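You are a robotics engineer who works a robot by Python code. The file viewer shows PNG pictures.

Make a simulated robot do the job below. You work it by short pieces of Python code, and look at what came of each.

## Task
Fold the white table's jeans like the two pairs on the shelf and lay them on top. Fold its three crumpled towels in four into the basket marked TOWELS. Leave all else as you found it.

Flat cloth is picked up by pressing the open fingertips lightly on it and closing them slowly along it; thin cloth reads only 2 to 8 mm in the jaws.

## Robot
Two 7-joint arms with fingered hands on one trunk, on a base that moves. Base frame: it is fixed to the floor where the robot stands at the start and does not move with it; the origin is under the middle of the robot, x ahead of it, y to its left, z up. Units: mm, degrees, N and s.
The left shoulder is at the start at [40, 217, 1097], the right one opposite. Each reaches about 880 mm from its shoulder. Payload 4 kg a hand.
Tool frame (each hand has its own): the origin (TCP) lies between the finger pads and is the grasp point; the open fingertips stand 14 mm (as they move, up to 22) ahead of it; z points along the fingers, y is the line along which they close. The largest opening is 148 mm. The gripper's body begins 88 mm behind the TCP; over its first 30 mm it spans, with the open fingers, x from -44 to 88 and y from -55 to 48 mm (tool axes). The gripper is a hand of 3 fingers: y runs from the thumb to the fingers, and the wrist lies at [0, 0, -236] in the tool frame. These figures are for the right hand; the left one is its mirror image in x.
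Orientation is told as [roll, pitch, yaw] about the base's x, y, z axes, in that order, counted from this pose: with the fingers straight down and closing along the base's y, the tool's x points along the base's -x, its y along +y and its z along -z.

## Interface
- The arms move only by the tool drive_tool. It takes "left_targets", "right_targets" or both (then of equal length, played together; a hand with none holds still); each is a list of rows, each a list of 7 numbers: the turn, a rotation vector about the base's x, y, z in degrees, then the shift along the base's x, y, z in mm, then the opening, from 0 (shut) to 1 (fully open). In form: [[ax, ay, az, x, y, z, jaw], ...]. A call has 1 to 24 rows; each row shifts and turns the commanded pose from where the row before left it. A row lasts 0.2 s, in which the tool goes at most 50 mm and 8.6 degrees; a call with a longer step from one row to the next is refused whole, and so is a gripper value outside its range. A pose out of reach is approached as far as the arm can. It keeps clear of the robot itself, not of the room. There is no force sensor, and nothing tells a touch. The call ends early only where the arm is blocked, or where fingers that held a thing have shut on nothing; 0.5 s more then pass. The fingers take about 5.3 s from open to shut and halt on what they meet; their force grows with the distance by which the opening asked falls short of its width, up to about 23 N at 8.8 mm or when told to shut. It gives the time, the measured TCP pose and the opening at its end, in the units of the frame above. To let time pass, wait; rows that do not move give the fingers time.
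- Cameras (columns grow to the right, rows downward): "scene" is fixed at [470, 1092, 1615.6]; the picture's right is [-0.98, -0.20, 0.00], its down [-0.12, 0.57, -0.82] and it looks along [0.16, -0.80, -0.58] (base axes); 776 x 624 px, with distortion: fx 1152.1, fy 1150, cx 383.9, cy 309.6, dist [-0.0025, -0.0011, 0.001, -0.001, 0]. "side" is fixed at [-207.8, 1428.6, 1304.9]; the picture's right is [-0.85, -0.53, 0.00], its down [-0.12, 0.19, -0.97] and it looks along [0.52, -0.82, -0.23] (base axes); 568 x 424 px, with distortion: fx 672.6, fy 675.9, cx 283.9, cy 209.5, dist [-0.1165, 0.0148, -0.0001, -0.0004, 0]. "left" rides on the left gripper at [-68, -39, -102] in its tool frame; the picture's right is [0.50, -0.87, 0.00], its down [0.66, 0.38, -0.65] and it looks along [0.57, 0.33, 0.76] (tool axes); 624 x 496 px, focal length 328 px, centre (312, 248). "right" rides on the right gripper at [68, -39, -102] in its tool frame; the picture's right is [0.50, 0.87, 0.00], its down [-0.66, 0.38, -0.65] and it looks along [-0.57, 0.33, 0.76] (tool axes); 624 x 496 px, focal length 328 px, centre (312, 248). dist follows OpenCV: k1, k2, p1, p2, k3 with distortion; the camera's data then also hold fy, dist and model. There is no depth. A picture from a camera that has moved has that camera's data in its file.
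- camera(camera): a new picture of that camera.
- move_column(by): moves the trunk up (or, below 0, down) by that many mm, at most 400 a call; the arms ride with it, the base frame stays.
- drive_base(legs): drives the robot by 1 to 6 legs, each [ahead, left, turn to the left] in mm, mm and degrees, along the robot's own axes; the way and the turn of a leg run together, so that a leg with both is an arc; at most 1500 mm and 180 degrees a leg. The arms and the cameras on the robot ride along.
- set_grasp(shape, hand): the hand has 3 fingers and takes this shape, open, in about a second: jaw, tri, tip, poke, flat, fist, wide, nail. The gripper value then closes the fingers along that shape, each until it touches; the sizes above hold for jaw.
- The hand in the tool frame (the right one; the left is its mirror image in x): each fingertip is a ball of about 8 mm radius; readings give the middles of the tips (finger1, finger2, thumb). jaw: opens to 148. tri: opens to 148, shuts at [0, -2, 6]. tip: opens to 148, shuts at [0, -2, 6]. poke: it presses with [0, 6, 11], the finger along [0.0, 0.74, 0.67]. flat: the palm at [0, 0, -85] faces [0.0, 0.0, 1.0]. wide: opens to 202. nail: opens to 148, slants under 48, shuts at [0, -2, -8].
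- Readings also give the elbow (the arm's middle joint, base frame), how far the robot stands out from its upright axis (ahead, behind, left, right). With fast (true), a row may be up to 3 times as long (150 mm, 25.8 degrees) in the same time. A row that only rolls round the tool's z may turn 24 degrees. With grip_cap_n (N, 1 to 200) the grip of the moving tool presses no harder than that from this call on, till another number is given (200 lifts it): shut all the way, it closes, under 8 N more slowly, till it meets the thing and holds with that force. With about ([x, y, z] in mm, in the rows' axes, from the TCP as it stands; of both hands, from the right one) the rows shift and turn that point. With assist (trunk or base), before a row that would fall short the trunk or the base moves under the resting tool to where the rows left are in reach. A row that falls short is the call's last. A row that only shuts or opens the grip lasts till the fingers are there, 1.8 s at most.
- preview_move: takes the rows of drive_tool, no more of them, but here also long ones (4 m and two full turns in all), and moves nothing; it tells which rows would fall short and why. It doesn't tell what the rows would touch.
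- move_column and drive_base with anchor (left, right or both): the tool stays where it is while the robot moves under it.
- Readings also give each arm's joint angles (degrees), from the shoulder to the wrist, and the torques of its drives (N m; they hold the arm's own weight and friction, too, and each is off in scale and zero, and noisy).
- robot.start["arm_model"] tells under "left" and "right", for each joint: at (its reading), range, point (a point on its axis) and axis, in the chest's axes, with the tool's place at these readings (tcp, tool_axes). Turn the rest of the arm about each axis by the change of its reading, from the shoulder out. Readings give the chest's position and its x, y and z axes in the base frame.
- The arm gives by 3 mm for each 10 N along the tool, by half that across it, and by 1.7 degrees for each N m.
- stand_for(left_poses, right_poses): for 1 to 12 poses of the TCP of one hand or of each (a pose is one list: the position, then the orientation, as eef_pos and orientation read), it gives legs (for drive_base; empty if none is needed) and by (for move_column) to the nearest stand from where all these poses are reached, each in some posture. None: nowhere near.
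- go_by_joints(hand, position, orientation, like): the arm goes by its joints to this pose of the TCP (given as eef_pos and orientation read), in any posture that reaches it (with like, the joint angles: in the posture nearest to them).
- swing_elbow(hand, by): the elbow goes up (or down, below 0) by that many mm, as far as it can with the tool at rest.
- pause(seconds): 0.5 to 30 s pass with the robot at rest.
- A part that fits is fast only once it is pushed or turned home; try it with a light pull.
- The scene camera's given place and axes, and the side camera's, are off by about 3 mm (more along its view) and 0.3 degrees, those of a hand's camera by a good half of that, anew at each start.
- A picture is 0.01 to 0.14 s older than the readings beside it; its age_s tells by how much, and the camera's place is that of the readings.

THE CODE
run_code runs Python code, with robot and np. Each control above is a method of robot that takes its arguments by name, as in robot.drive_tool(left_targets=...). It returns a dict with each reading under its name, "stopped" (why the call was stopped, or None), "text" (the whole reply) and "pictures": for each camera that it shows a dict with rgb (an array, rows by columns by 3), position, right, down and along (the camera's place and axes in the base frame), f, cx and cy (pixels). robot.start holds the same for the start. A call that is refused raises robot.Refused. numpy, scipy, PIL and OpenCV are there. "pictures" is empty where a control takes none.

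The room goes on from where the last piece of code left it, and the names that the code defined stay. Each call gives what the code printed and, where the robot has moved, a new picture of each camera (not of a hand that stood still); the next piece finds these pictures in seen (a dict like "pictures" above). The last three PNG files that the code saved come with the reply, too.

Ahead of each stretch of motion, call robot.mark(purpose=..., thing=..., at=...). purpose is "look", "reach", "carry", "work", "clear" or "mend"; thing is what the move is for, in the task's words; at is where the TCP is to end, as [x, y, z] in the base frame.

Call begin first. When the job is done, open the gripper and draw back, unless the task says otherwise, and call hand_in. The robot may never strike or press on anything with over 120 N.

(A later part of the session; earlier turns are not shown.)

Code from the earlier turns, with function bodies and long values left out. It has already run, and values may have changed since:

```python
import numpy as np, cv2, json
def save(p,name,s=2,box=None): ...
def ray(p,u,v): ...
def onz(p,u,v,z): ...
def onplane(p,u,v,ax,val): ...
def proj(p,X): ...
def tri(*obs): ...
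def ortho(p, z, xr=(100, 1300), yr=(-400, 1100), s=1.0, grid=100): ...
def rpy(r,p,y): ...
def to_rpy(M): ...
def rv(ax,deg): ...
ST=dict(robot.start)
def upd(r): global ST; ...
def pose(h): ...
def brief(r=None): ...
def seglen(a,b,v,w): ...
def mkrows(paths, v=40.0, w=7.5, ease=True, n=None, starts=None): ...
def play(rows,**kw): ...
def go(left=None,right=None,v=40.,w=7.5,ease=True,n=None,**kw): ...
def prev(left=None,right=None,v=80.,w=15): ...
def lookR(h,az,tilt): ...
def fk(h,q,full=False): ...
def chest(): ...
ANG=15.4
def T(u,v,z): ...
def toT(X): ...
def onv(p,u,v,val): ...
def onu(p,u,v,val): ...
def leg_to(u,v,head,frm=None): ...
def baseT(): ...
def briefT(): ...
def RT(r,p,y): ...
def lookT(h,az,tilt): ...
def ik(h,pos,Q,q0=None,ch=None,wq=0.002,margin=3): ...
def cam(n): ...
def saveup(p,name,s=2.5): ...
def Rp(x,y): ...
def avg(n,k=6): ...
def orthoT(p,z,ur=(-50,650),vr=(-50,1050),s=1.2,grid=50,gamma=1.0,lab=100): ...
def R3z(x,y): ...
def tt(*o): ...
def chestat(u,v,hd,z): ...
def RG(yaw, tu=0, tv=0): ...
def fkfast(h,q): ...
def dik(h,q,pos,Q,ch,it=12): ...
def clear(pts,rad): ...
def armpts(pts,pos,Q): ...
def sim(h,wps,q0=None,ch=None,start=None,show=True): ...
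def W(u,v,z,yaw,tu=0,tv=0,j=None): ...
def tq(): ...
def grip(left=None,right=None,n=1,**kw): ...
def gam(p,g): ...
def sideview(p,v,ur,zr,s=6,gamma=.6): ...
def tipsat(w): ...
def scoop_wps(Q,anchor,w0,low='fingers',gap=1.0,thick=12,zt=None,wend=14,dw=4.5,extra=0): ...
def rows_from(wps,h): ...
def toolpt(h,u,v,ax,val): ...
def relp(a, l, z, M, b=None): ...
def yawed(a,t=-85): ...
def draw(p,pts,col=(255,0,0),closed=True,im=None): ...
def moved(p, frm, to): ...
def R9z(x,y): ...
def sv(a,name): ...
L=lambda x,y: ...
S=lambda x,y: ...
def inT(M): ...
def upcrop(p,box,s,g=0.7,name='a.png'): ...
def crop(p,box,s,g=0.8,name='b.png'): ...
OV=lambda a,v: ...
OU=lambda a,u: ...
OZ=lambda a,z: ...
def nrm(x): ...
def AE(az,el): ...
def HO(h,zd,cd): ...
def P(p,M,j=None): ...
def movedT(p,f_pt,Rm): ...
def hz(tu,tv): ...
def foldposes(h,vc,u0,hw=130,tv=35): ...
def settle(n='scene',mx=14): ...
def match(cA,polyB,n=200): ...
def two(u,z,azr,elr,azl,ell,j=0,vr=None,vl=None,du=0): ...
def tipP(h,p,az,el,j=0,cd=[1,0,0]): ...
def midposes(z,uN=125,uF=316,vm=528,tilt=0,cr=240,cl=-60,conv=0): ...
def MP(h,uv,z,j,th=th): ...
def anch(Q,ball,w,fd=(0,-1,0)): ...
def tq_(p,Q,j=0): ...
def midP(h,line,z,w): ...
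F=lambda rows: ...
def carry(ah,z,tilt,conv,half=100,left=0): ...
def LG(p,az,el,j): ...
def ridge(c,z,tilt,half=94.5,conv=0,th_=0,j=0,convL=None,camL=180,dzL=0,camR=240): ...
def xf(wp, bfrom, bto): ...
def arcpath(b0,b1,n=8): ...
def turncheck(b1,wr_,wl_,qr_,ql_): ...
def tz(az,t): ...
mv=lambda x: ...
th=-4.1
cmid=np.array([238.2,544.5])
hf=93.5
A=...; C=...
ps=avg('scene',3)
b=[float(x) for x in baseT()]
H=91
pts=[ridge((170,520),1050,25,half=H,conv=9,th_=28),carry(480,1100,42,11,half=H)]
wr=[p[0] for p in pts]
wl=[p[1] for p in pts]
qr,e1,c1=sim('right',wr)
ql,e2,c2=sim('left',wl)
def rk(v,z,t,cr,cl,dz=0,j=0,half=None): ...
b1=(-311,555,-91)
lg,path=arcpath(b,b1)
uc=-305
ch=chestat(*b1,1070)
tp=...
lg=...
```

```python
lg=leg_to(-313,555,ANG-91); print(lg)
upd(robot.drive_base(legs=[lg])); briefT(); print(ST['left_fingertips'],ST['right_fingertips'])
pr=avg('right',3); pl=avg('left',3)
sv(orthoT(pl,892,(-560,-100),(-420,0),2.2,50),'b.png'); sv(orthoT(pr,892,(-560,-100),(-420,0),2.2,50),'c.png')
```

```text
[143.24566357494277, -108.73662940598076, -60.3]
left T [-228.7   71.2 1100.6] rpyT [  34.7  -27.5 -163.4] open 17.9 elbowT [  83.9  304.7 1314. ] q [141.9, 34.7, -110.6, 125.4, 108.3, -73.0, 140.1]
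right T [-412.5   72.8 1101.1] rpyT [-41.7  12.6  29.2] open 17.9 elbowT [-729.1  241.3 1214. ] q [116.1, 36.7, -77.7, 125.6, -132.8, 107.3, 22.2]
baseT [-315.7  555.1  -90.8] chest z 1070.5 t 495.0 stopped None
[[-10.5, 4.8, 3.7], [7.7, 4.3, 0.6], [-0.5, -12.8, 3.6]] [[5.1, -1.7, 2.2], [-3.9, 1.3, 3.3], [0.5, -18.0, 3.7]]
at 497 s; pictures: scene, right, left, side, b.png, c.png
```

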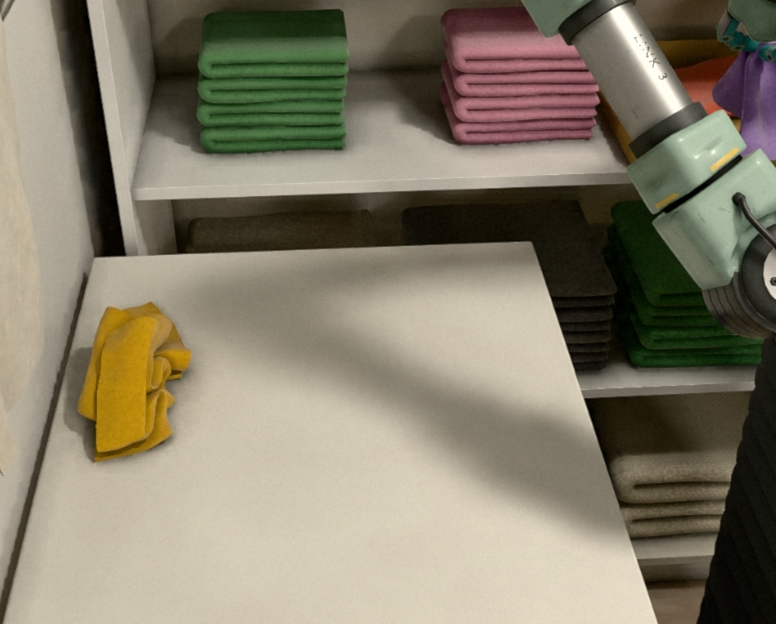

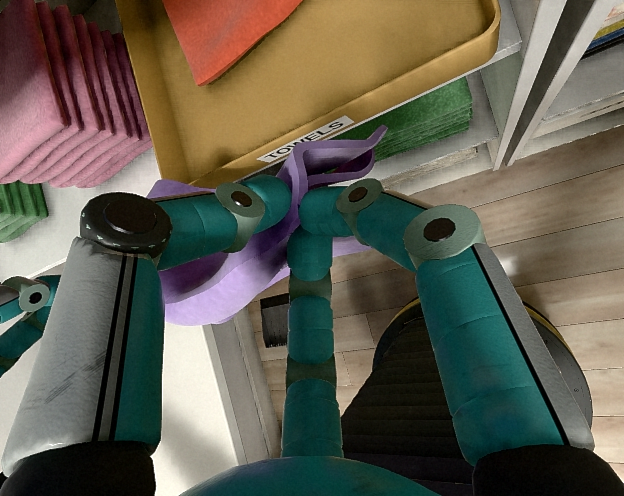

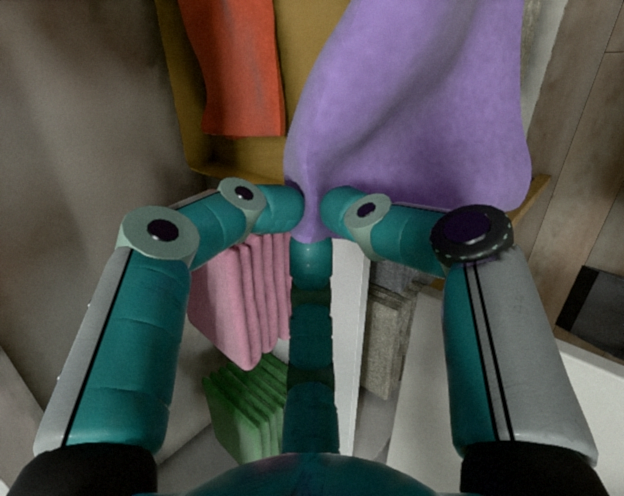

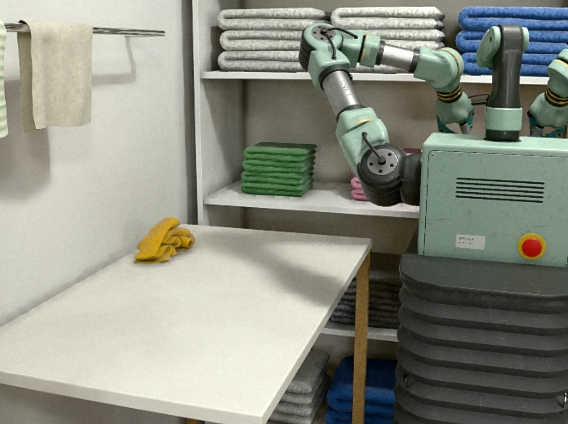

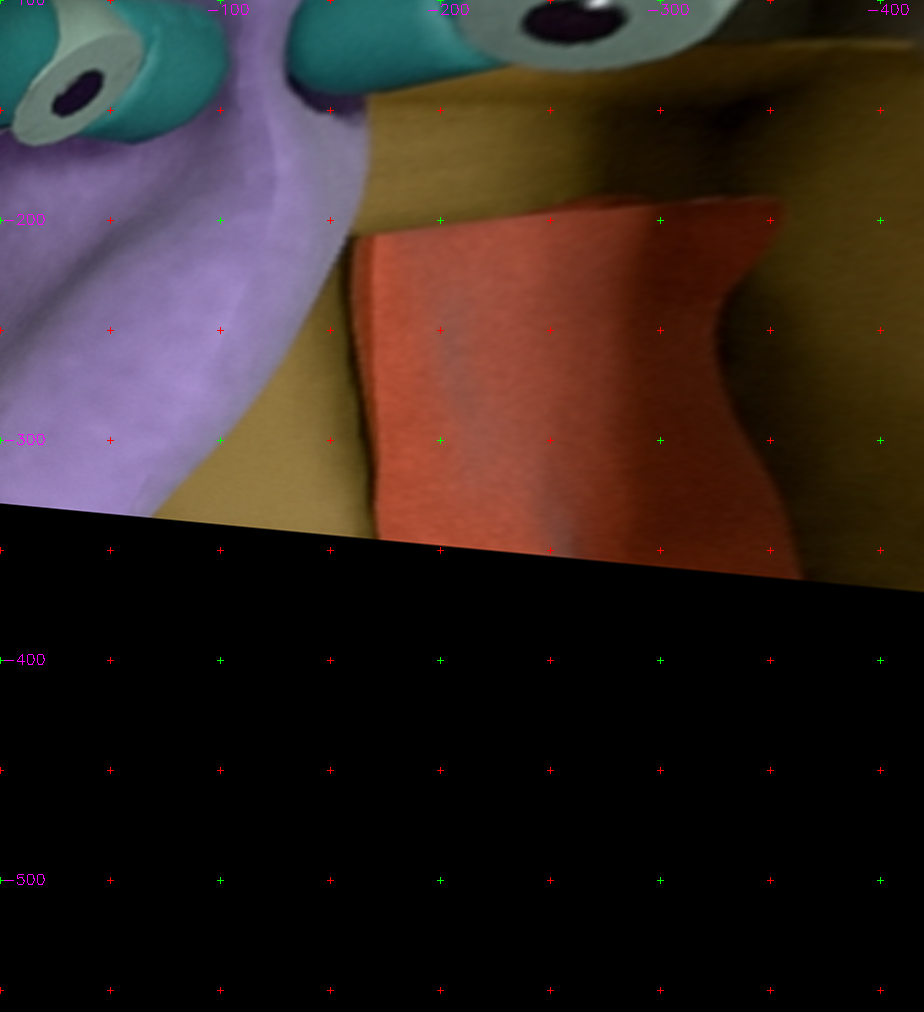

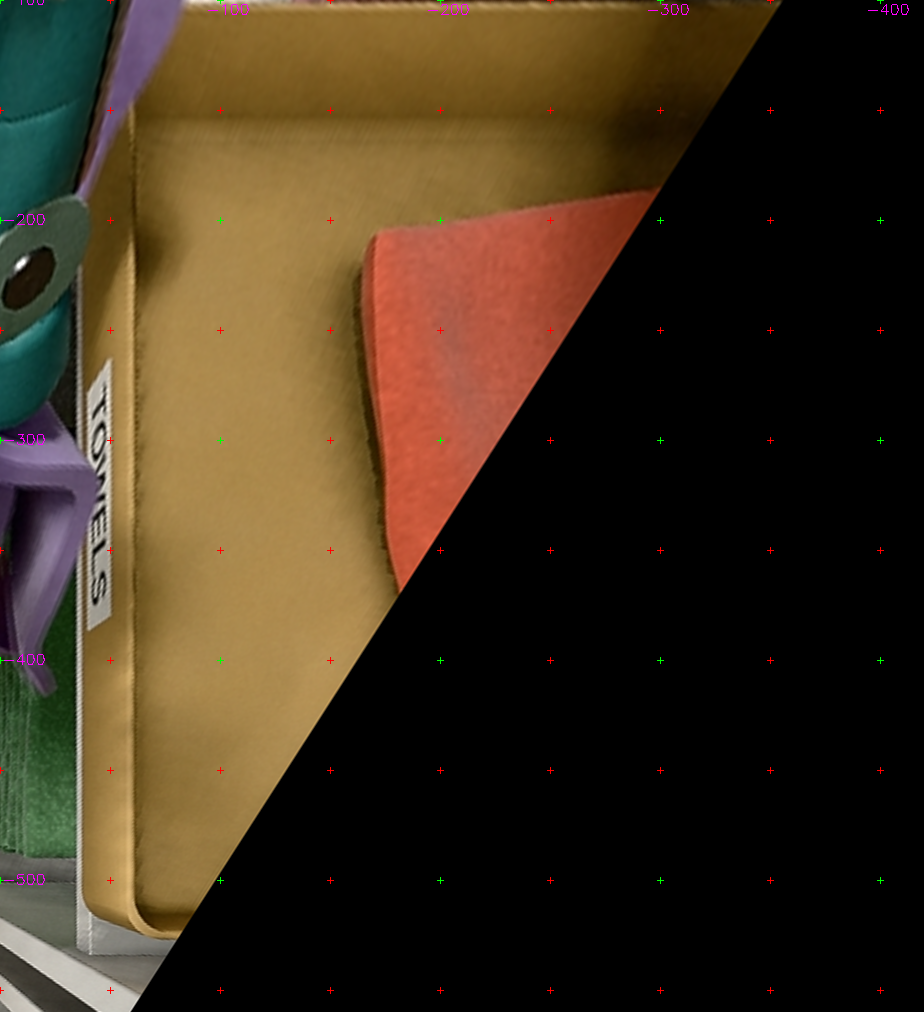

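```python
uc=-306; H=91
tp=[rk(-70,1098,58,8,7),rk(-160,1080,68,5,4),rk(-300,1048,74,3,3)]
wr=[p[0] for p in tp]; wl=[p[1] for p in tp]
qr,e1,c1=sim('right',wr); ql,e2,c2=sim('left',wl)
if max(e1,e2)<3 and min(c1[0],c2[0])>18:
    r=go(left=wl,right=wr,v=20,w=4.5); briefT(); print(ST['left_fingertips'],ST['right_fingertips'])
    pr=avg('right',3); pl=avg('left',3); ps=avg('scene',3)
    A=crop(pr,(0,0,624,496),2,0.6,'a.png'); B=crop(pl,(0,0,624,496),2,0.6,'b.png'); C=crop(ps,(596,0,776,170),6,0.6,'c.png')
```

```text
right [-397.  -70. 1098.] q [ 108.   30.  -86.  109. -153.   92.   20.] err 0.0 elb [-694.  205. 1176.] (57, 'up1')
   right [-397. -160. 1080.] q [ 106.   25.  -96.   95. -163.   77.   30.] err 0.1 elb [-665.  187. 1162.] (44, 'up1')
   right [-397. -300. 1048.] q [  96.   10.  -95.   53. -160.   48.   28.] err 0.1 elb [-571.  154. 1107.] (22, 'panel')
   left [-215.  -70. 1098.] q [ 128.   31. -113.  111.   79.  -71.  139.] err 0.0 elb [  64.  246. 1264.] (57, 'up1')
   left [-215. -160. 1080.] q [ 117.   26. -114.   97.   60.  -67.  141.] err 0.0 elb [  35.  203. 1217.] (44, 'up1')
   left [-215. -300. 1048.] q [ 104.   13. -114.   57.   48.  -42.  126.] err 0.1 elb [ -48.  157. 1146.] (37, 'up1')
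left T [-215.7 -301.4 1047.2] rpyT [  71.6  -29.2 -173.8] open 17.6 elbowT [ -42.8  157.  1151. ] q [104.6, 13.7, -114.0, 59.2, 47.7, -43.8, 127.1]
right T [-397.1 -301.8 1047.7] rpyT [-71.7  27.8  12.1] open 17.9 elbowT [-578.8  154.2 1110. ] q [96.5, 11.4, -94.7, 55.4, -161.2, 49.7, 28.7]
baseT [-315.8  555.   -90.8] chest z 1070.7 t 502.2 stopped None
[[-11.5, 5.4, 3.6], [6.1, 4.0, 1.1], [-0.1, -12.0, 4.0]] [[5.1, -1.7, 2.2], [-3.9, 1.3, 3.3], [0.4, -19.3, 4.1]]
at 502 s; pictures: scene, right, left, side, a.png, b.png, c.png
```

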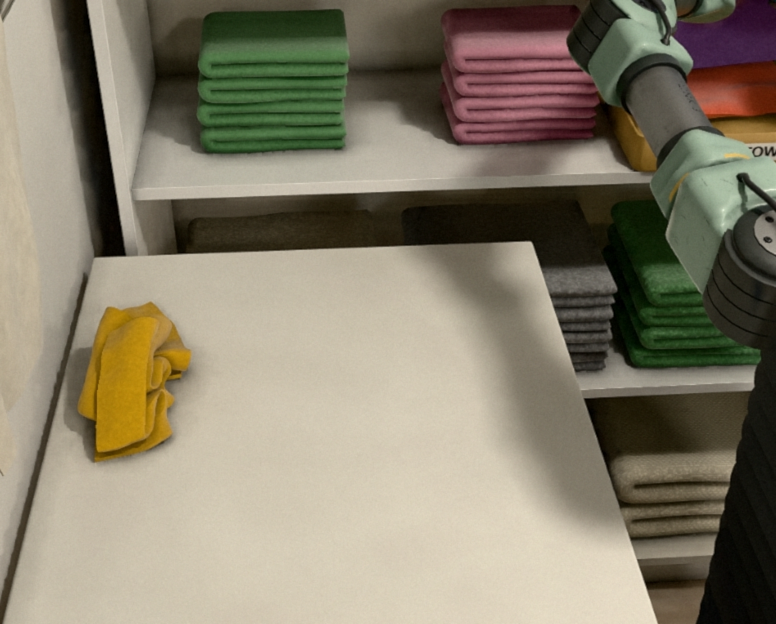

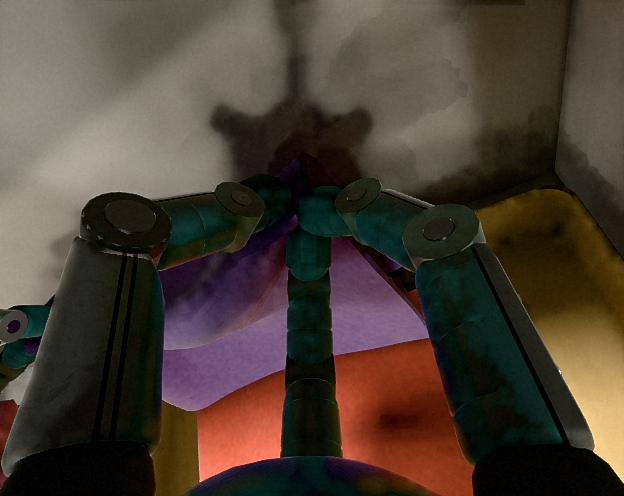

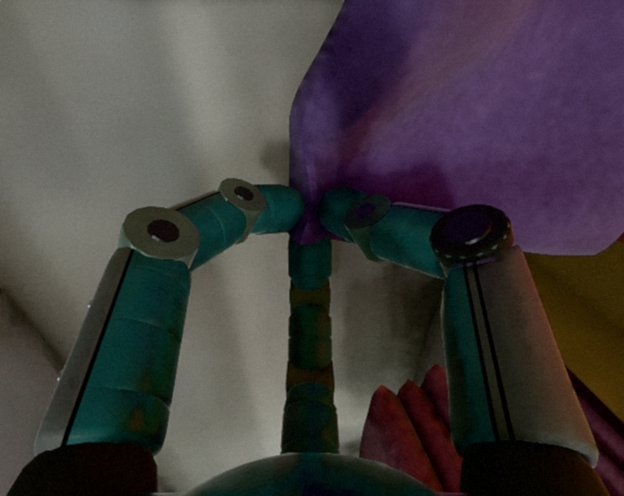

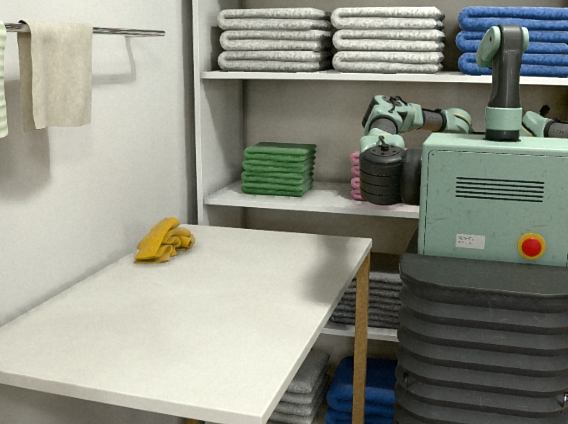

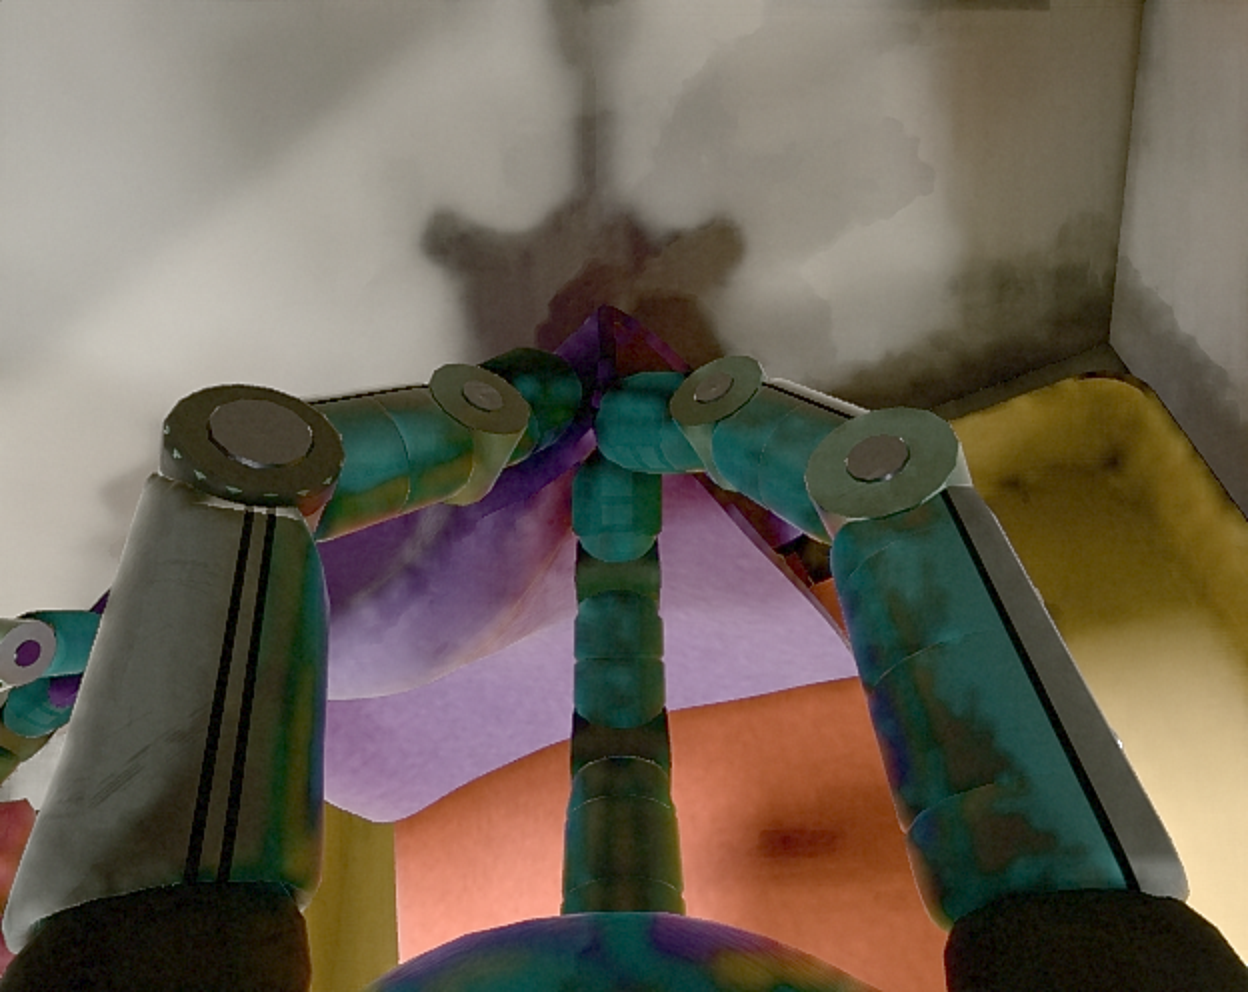

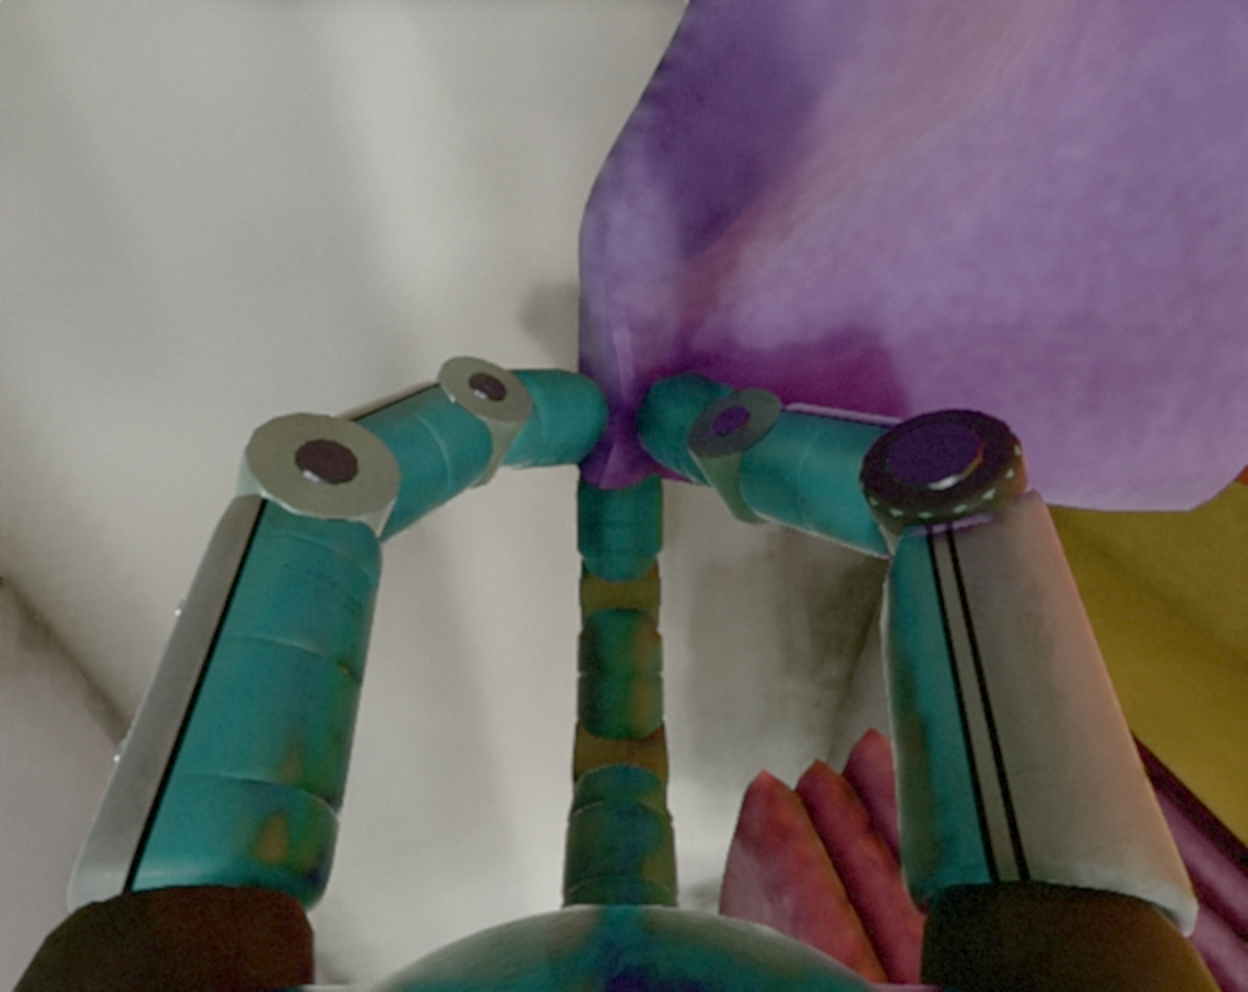

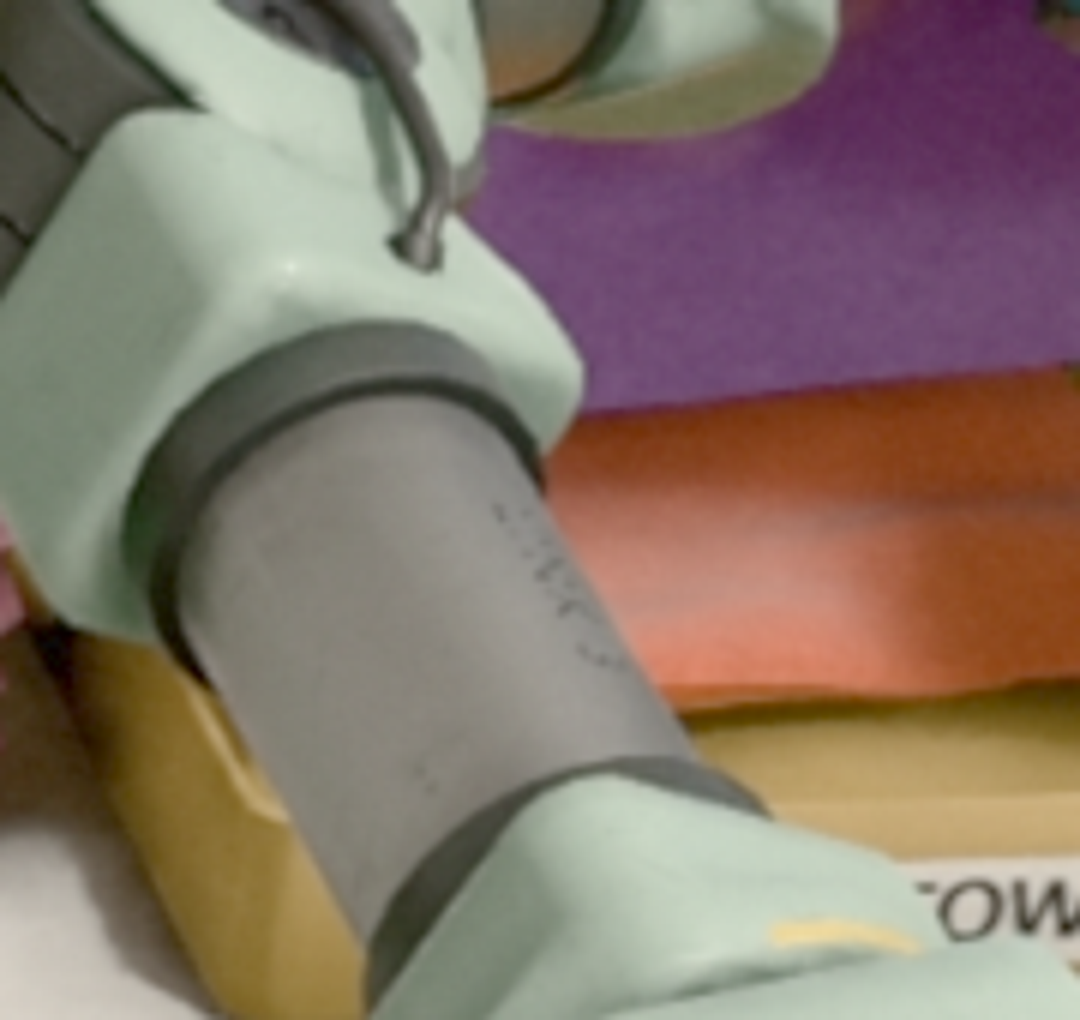

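```python
print('L corner',tt(A(385,822),B(1195,510)))
Bf=A
for c in [(600,412),(800,388),(1050,368)]:
    print(c,match(C(*c),[(400,820),(480,775),(565,742),(670,710),(860,677)]))
for a in [(400,820),(565,742),(670,710),(855,677)]:
    print(a,[OZ(A(*a),z).tolist() for z in (900,910,920,930)])
for c in [(600,412),(800,388),(1050,368)]:
    print(c,[OZ(C(*c),z).tolist() for z in (900,910,920,930)])
```

```text
L corner (array([-187.8, -277.1,  908. ]), [2.6, 2.6])
(600, 412) (array([-288.5, -287.9,  914.7]), [0.1, 0.1])
(800, 388) (array([-339.6, -289.5,  918.7]), [0.2, 0.2])
(1050, 368) (array([-400.1, -284. ,  925.1]), [0.1, 0.1])
(400, 820) [[-191.0, -276.0, 900.0], [-202.0, -274.0, 910.0], [-212.0, -272.0, 920.0], [-223.0, -270.0, 930.0]]
(565, 742) [[-283.0, -293.0, 900.0], [-290.0, -290.0, 910.0], [-296.0, -287.0, 920.0], [-303.0, -284.0, 930.0]]
(670, 710) [[-333.0, -295.0, 900.0], [-337.0, -292.0, 910.0], [-342.0, -289.0, 920.0], [-346.0, -286.0, 930.0]]
(855, 677) [[-405.0, -291.0, 900.0], [-406.0, -288.0, 910.0], [-408.0, -285.0, 920.0], [-410.0, -282.0, 930.0]]
(600, 412) [[-301.0, -321.0, 900.0], [-292.0, -298.0, 910.0], [-284.0, -276.0, 920.0], [-276.0, -253.0, 930.0]]
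(800, 388) [[-356.0, -333.0, 900.0], [-347.0, -310.0, 910.0], [-338.0, -287.0, 920.0], [-329.0, -264.0, 930.0]]
(1050, 368) [[-425.0, -341.0, 900.0], [-415.0, -318.0, 910.0], [-405.0, -295.0, 920.0], [-395.0, -273.0, 930.0]]
at 502 s; pictures: none, as the robot has not moved
```

```python
tp=[rk(-320,1044,74,3,3),rk(-317,1032,73,3,3),rk(-286,1018,71,3,3),rk(-246,986,66,3,3,half=92),rk(-213,952,61,3,3,half=93),rk(-192,927,58,3,3,half=93)]
wr=[p[0] for p in tp]; wl=[p[1] for p in tp]
qr,e1,c1=sim('right',wr); ql,e2,c2=sim('left',wl)
if max(e1,e2)<3 and min(c1[0],c2[0])>15:
    r=go(left=wl,right=wr,v=12,w=4); briefT(); print(ST['left_fingertips'],ST['right_fingertips'])
    pr=avg('right',3); pl=avg('left',3); ps=avg('scene',3)
    A=crop(pr,(0,0,624,496),2,0.6,'a.png'); B=crop(pl,(0,0,624,496),2,0.6,'b.png'); C=crop(ps,(596,0,776,170),6,0.6,'c.png')
```

```text
right [-397. -320. 1044.] q [  95.    6.  -94.   43. -156.   43.   25.] err 0.0 elb [-548.  149. 1099.] (21, 'panel')
   right [-397. -317. 1032.] q [  94.    7.  -94.   45. -157.   44.   25.] err 0.1 elb [-552.  148. 1095.] (21, 'panel')
   right [-397. -286. 1018.] q [  95.   13.  -96.   59. -162.   52.   30.] err 0.1 elb [-587.  152. 1099.] (20, 'panel')
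   right [-398. -246.  986.] q [  95.   17.  -98.   72. -162.   61.   31.] err 0.0 elb [-615.  158. 1100.] (26, 'panel')
   right [-399. -213.  952.] q [  95.   20. -100.   80. -162.   66.   32.] err 0.0 elb [-632.  162. 1097.] (38, 'panel')
   right [-399. -192.  927.] q [  94.   21. -101.   84. -162.   69.   33.] err 0.0 elb [-639.  164. 1092.] (33, 'trayF')
   left [-215. -320. 1044.] q [ 102.   10. -115.   48.   51.  -37.  120.] err 0.0 elb [ -68.  150. 1137.] (54, 'up1')
   left [-215. -317. 1032.] q [ 102.   10. -115.   50.   51.  -37.  121.] err 0.1 elb [ -65.  149. 1134.] (62, 'up1')
   left [-215. -286. 1018.] q [ 103.   15. -115.   63.   49.  -46.  129.] err 0.1 elb [ -35.  155. 1142.] (60, 'pink')
   left [-214. -246.  986.] q [ 104.   19. -115.   75.   52.  -53.  134.] err 0.0 elb [  -9.  161. 1146.] (57, 'pink')
   left [-213. -213.  952.] q [ 104.   21. -116.   83.   55.  -57.  136.] err 0.0 elb [   5.  165. 1144.] (58, 'pink')
   left [-213. -192.  927.] q [ 104.   23. -116.   87.   56.  -60.  139.] err 0.0 elb [  12.  166. 1140.] (33, 'trayF')
left T [-212.3 -191.4  927. ] rpyT [  53.6  -26.6 -165.3] open 17.6 elbowT [  16.7  169.7 1140. ] q [103.6, 23.1, -115.6, 88.1, 56.1, -61.2, 139.0]
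right T [-399.4 -191.   927.1] rpyT [-54.9  23.5  19. ] open 17.6 elbowT [-642.8  166.7 1092. ] q [94.1, 21.6, -99.9, 85.8, -163.1, 70.4, 33.0]
baseT [-315.8  555.   -90.8] chest z 1070.8 t 506.5 stopped None
[[-10.6, 5.5, 4.0], [6.8, 3.5, 0.3], [-0.3, -12.9, 3.8]] [[5.1, -1.7, 2.2], [-3.9, 1.3, 3.3], [-0.9, -18.0, 4.6]]
at 507 s; pictures: scene, right, left, side, a.png, b.png, c.png
```

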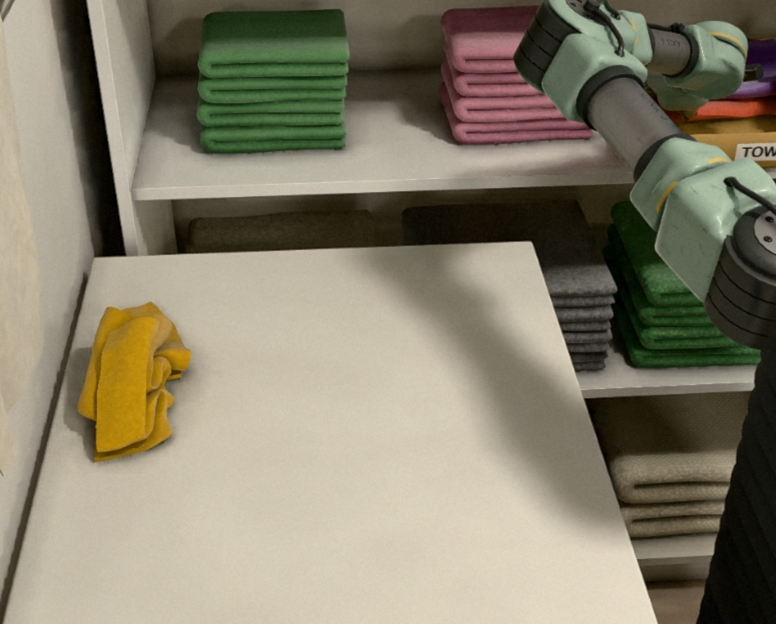

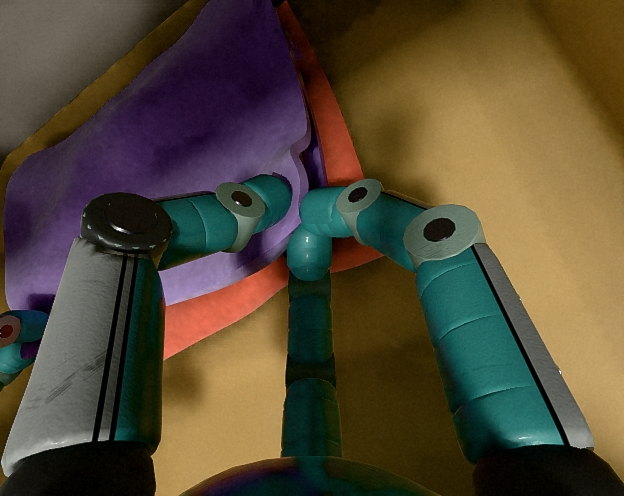

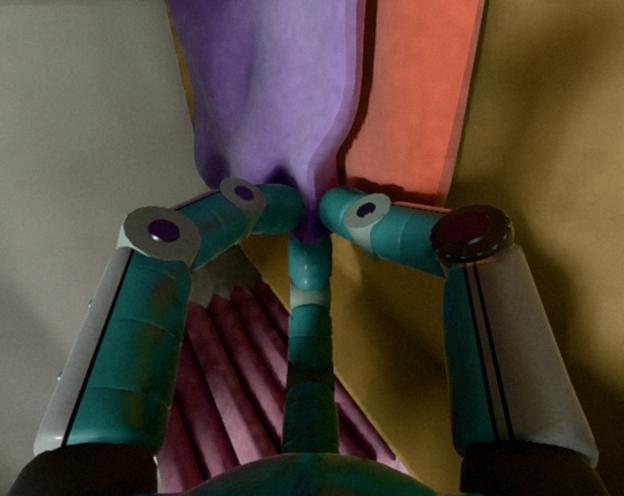

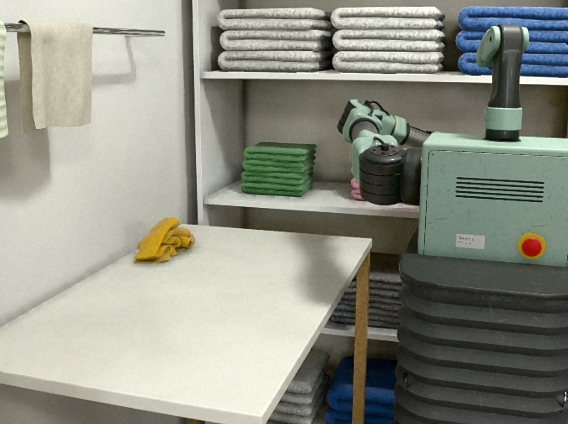

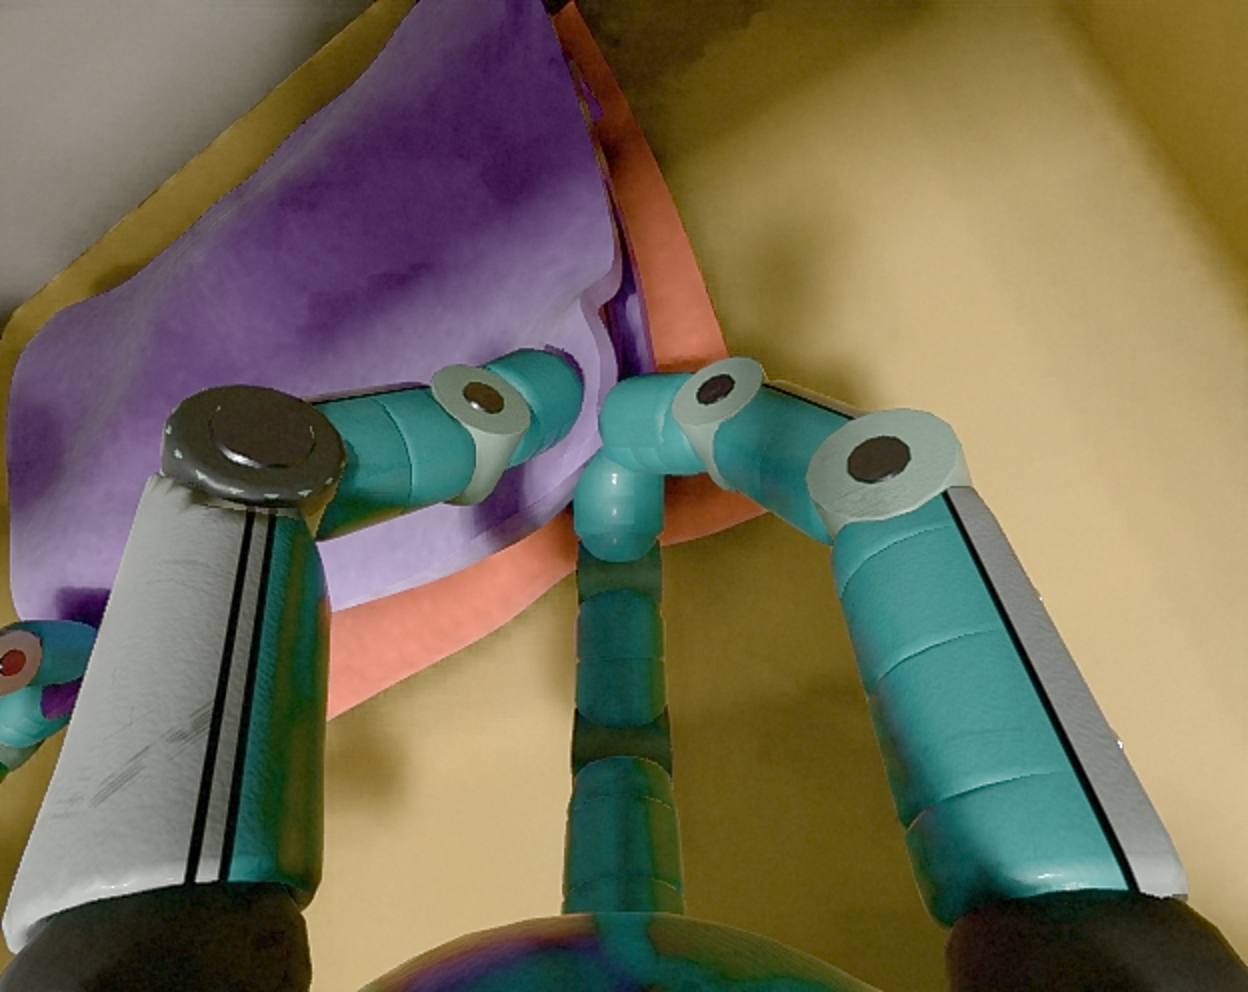

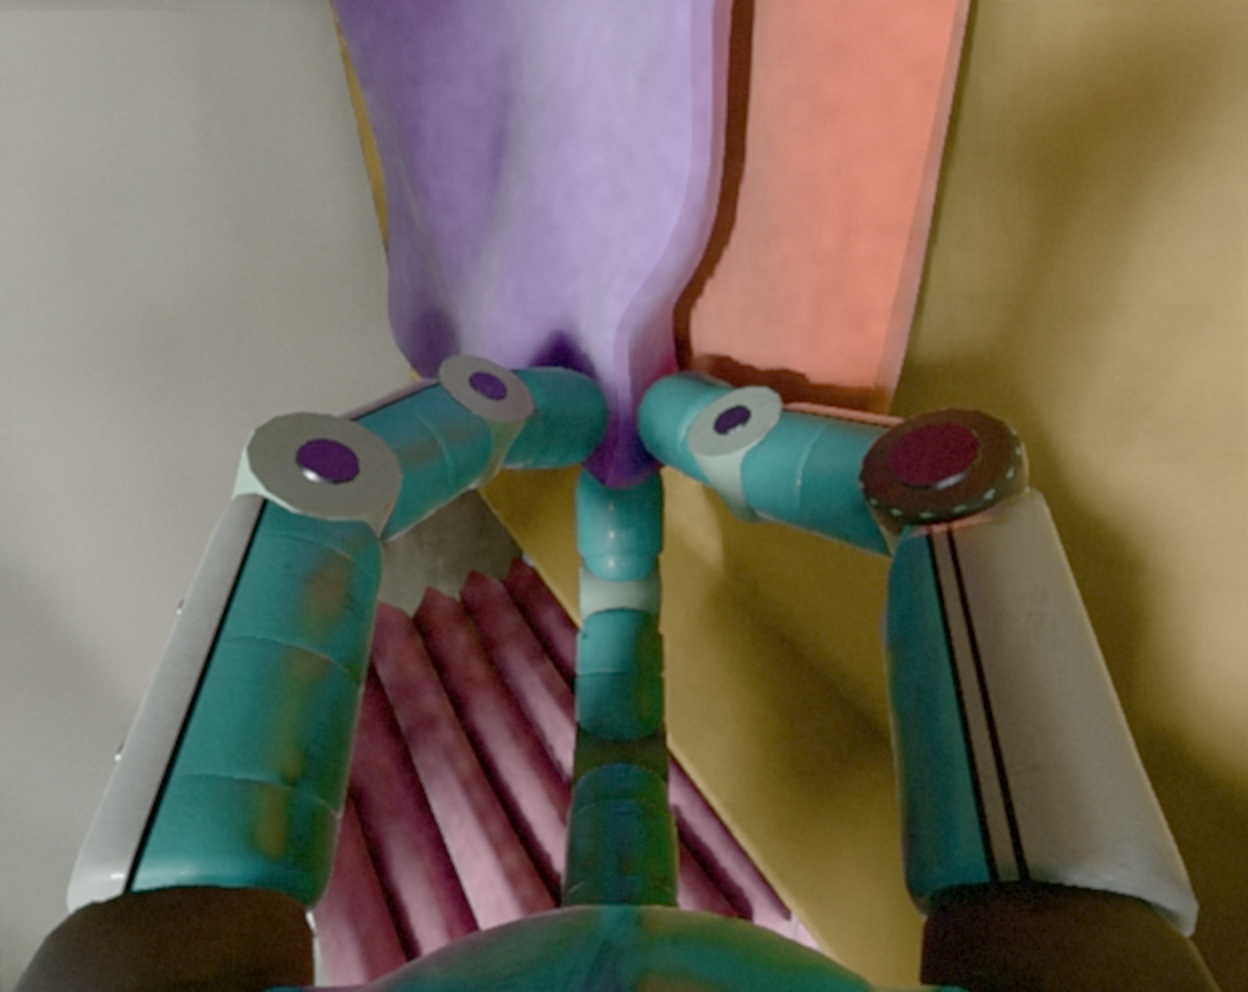

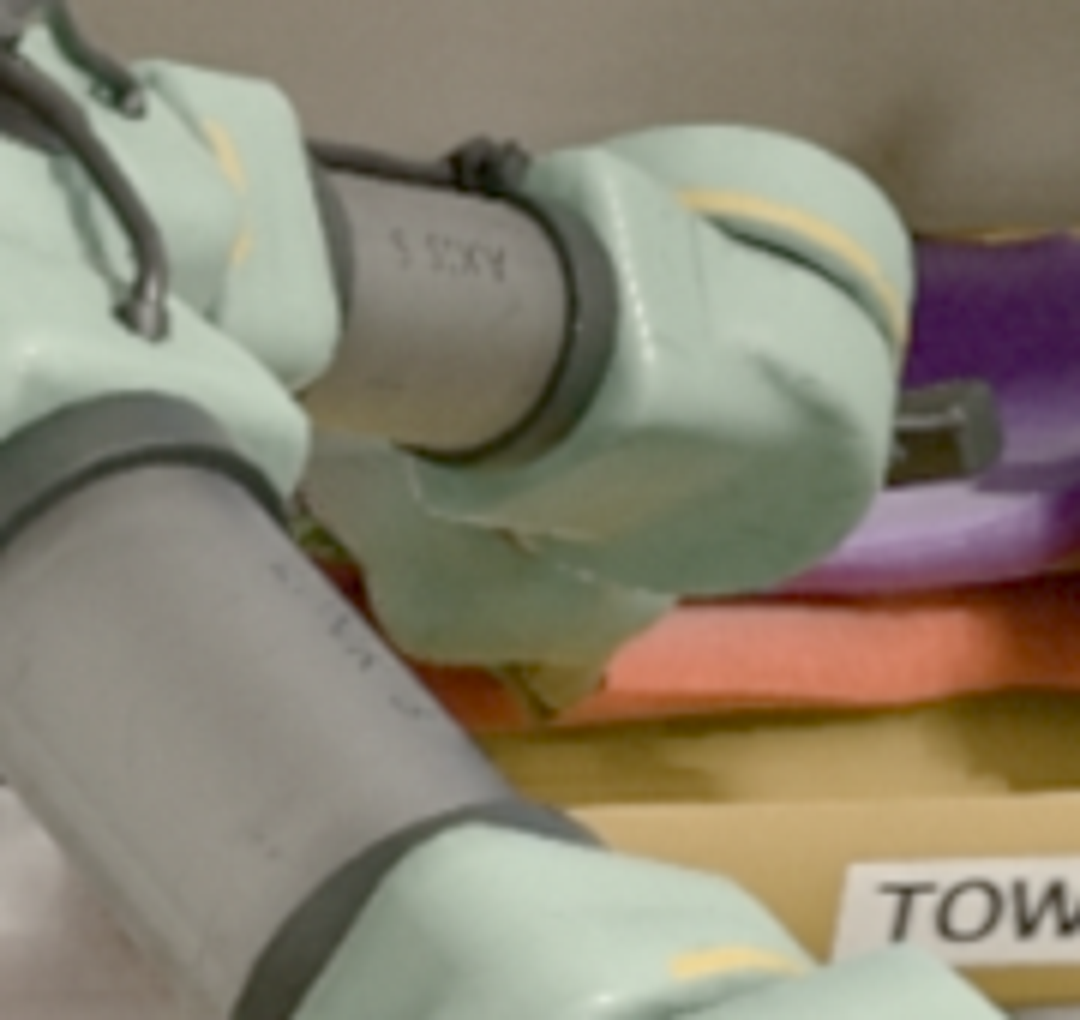

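```python
robot.mark(purpose='clear',thing='purple towel',at=list(T(-213,-60,1030)))
a=rk(-189,924,58,3,3,j=0.27,half=94)
r=go(left=[a[1]],right=[a[0]],v=1,n=6); briefT()
tp=[rk(-163,935,57,3,3,j=0.3,half=99),rk(-125,975,55,4,4,j=0.3,half=102),rk(-60,1035,50,7,7,j=0.3,half=104)]
wr=[p[0] for p in tp]; wl=[p[1] for p in tp]
qr,e1,c1=sim('right',wr); ql,e2,c2=sim('left',wl)
if max(e1,e2)<3 and min(c1[0],c2[0])>15 and min(ST['left_opening'],ST['right_opening'])>32:
    r=go(left=wl,right=wr,v=18,w=5); briefT()
    pr=avg('right',3); pl=avg('left',3); ps=avg('scene',3)
    A=crop(pr,(0,0,624,496),2,0.6,'a.png'); B=crop(pl,(0,0,624,496),2,0.6,'b.png')
```

```text
left T [-212.3 -188.8  924. ] rpyT [  53.5  -26.6 -165.2] open 40.6 elbowT [  17.6  169.4 1139. ] q [103.3, 23.3, -115.5, 88.8, 55.7, -61.7, 139.7]
right T [-399.3 -188.9  924.8] rpyT [-54.6  24.   19.7] open 39.0 elbowT [-643.8  167.  1091. ] q [94.1, 21.9, -100.1, 86.3, -163.2, 70.4, 32.6]
baseT [-315.8  555.   -90.8] chest z 1070.8 t 508.8 stopped None
   right [-405. -163.  935.] q [  96.   24. -101.   92. -163.   74.   33.] err 0.0 elb [-658.  171. 1100.] (36, 'trayF')
   right [-408. -125.  975.] q [ 102.   27. -100.  101. -158.   80.   31.] err 0.0 elb [-677.  184. 1134.] (57, 'trayF')
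   right [-410.  -60. 1035.] q [ 110.   32.  -96.  111. -146.   86.   27.] err 0.0 elb [-703.  209. 1182.] (75, 'panel')
   left [-207. -163.  935.] q [ 105.   26. -116.   95.   58.  -65.  142.] err 0.0 elb [  30.  176. 1150.] (36, 'trayF')
   left [-204. -125.  975.] q [ 112.   29. -115.  103.   66.  -68.  142.] err 0.0 elb [  50.  195. 1185.] (57, 'trayF')
   left [-202.  -60. 1035.] q [ 123.   33. -114.  113.   82.  -70.  138.] err 0.0 elb [  76.  234. 1238.] (91, 'up1')
left T [-201.6  -60.1 1035. ] rpyT [  44.9  -26.9 -164.2] open 42.9 elbowT [  75.8  237.4 1243. ] q [124.4, 33.2, -114.5, 113.6, 81.5, -70.9, 139.6]
right T [-409.2  -60.  1034.4] rpyT [-47.5  18.4  25.3] open 42.9 elbowT [-702.9  212.3 1186. ] q [111.0, 32.0, -96.0, 111.3, -145.2, 86.1, 27.5]
baseT [-315.7  555.1  -90.8] chest z 1071.0 t 512.0 stopped None
at 512 s; pictures: scene, right, left, side, a.png, b.png
```

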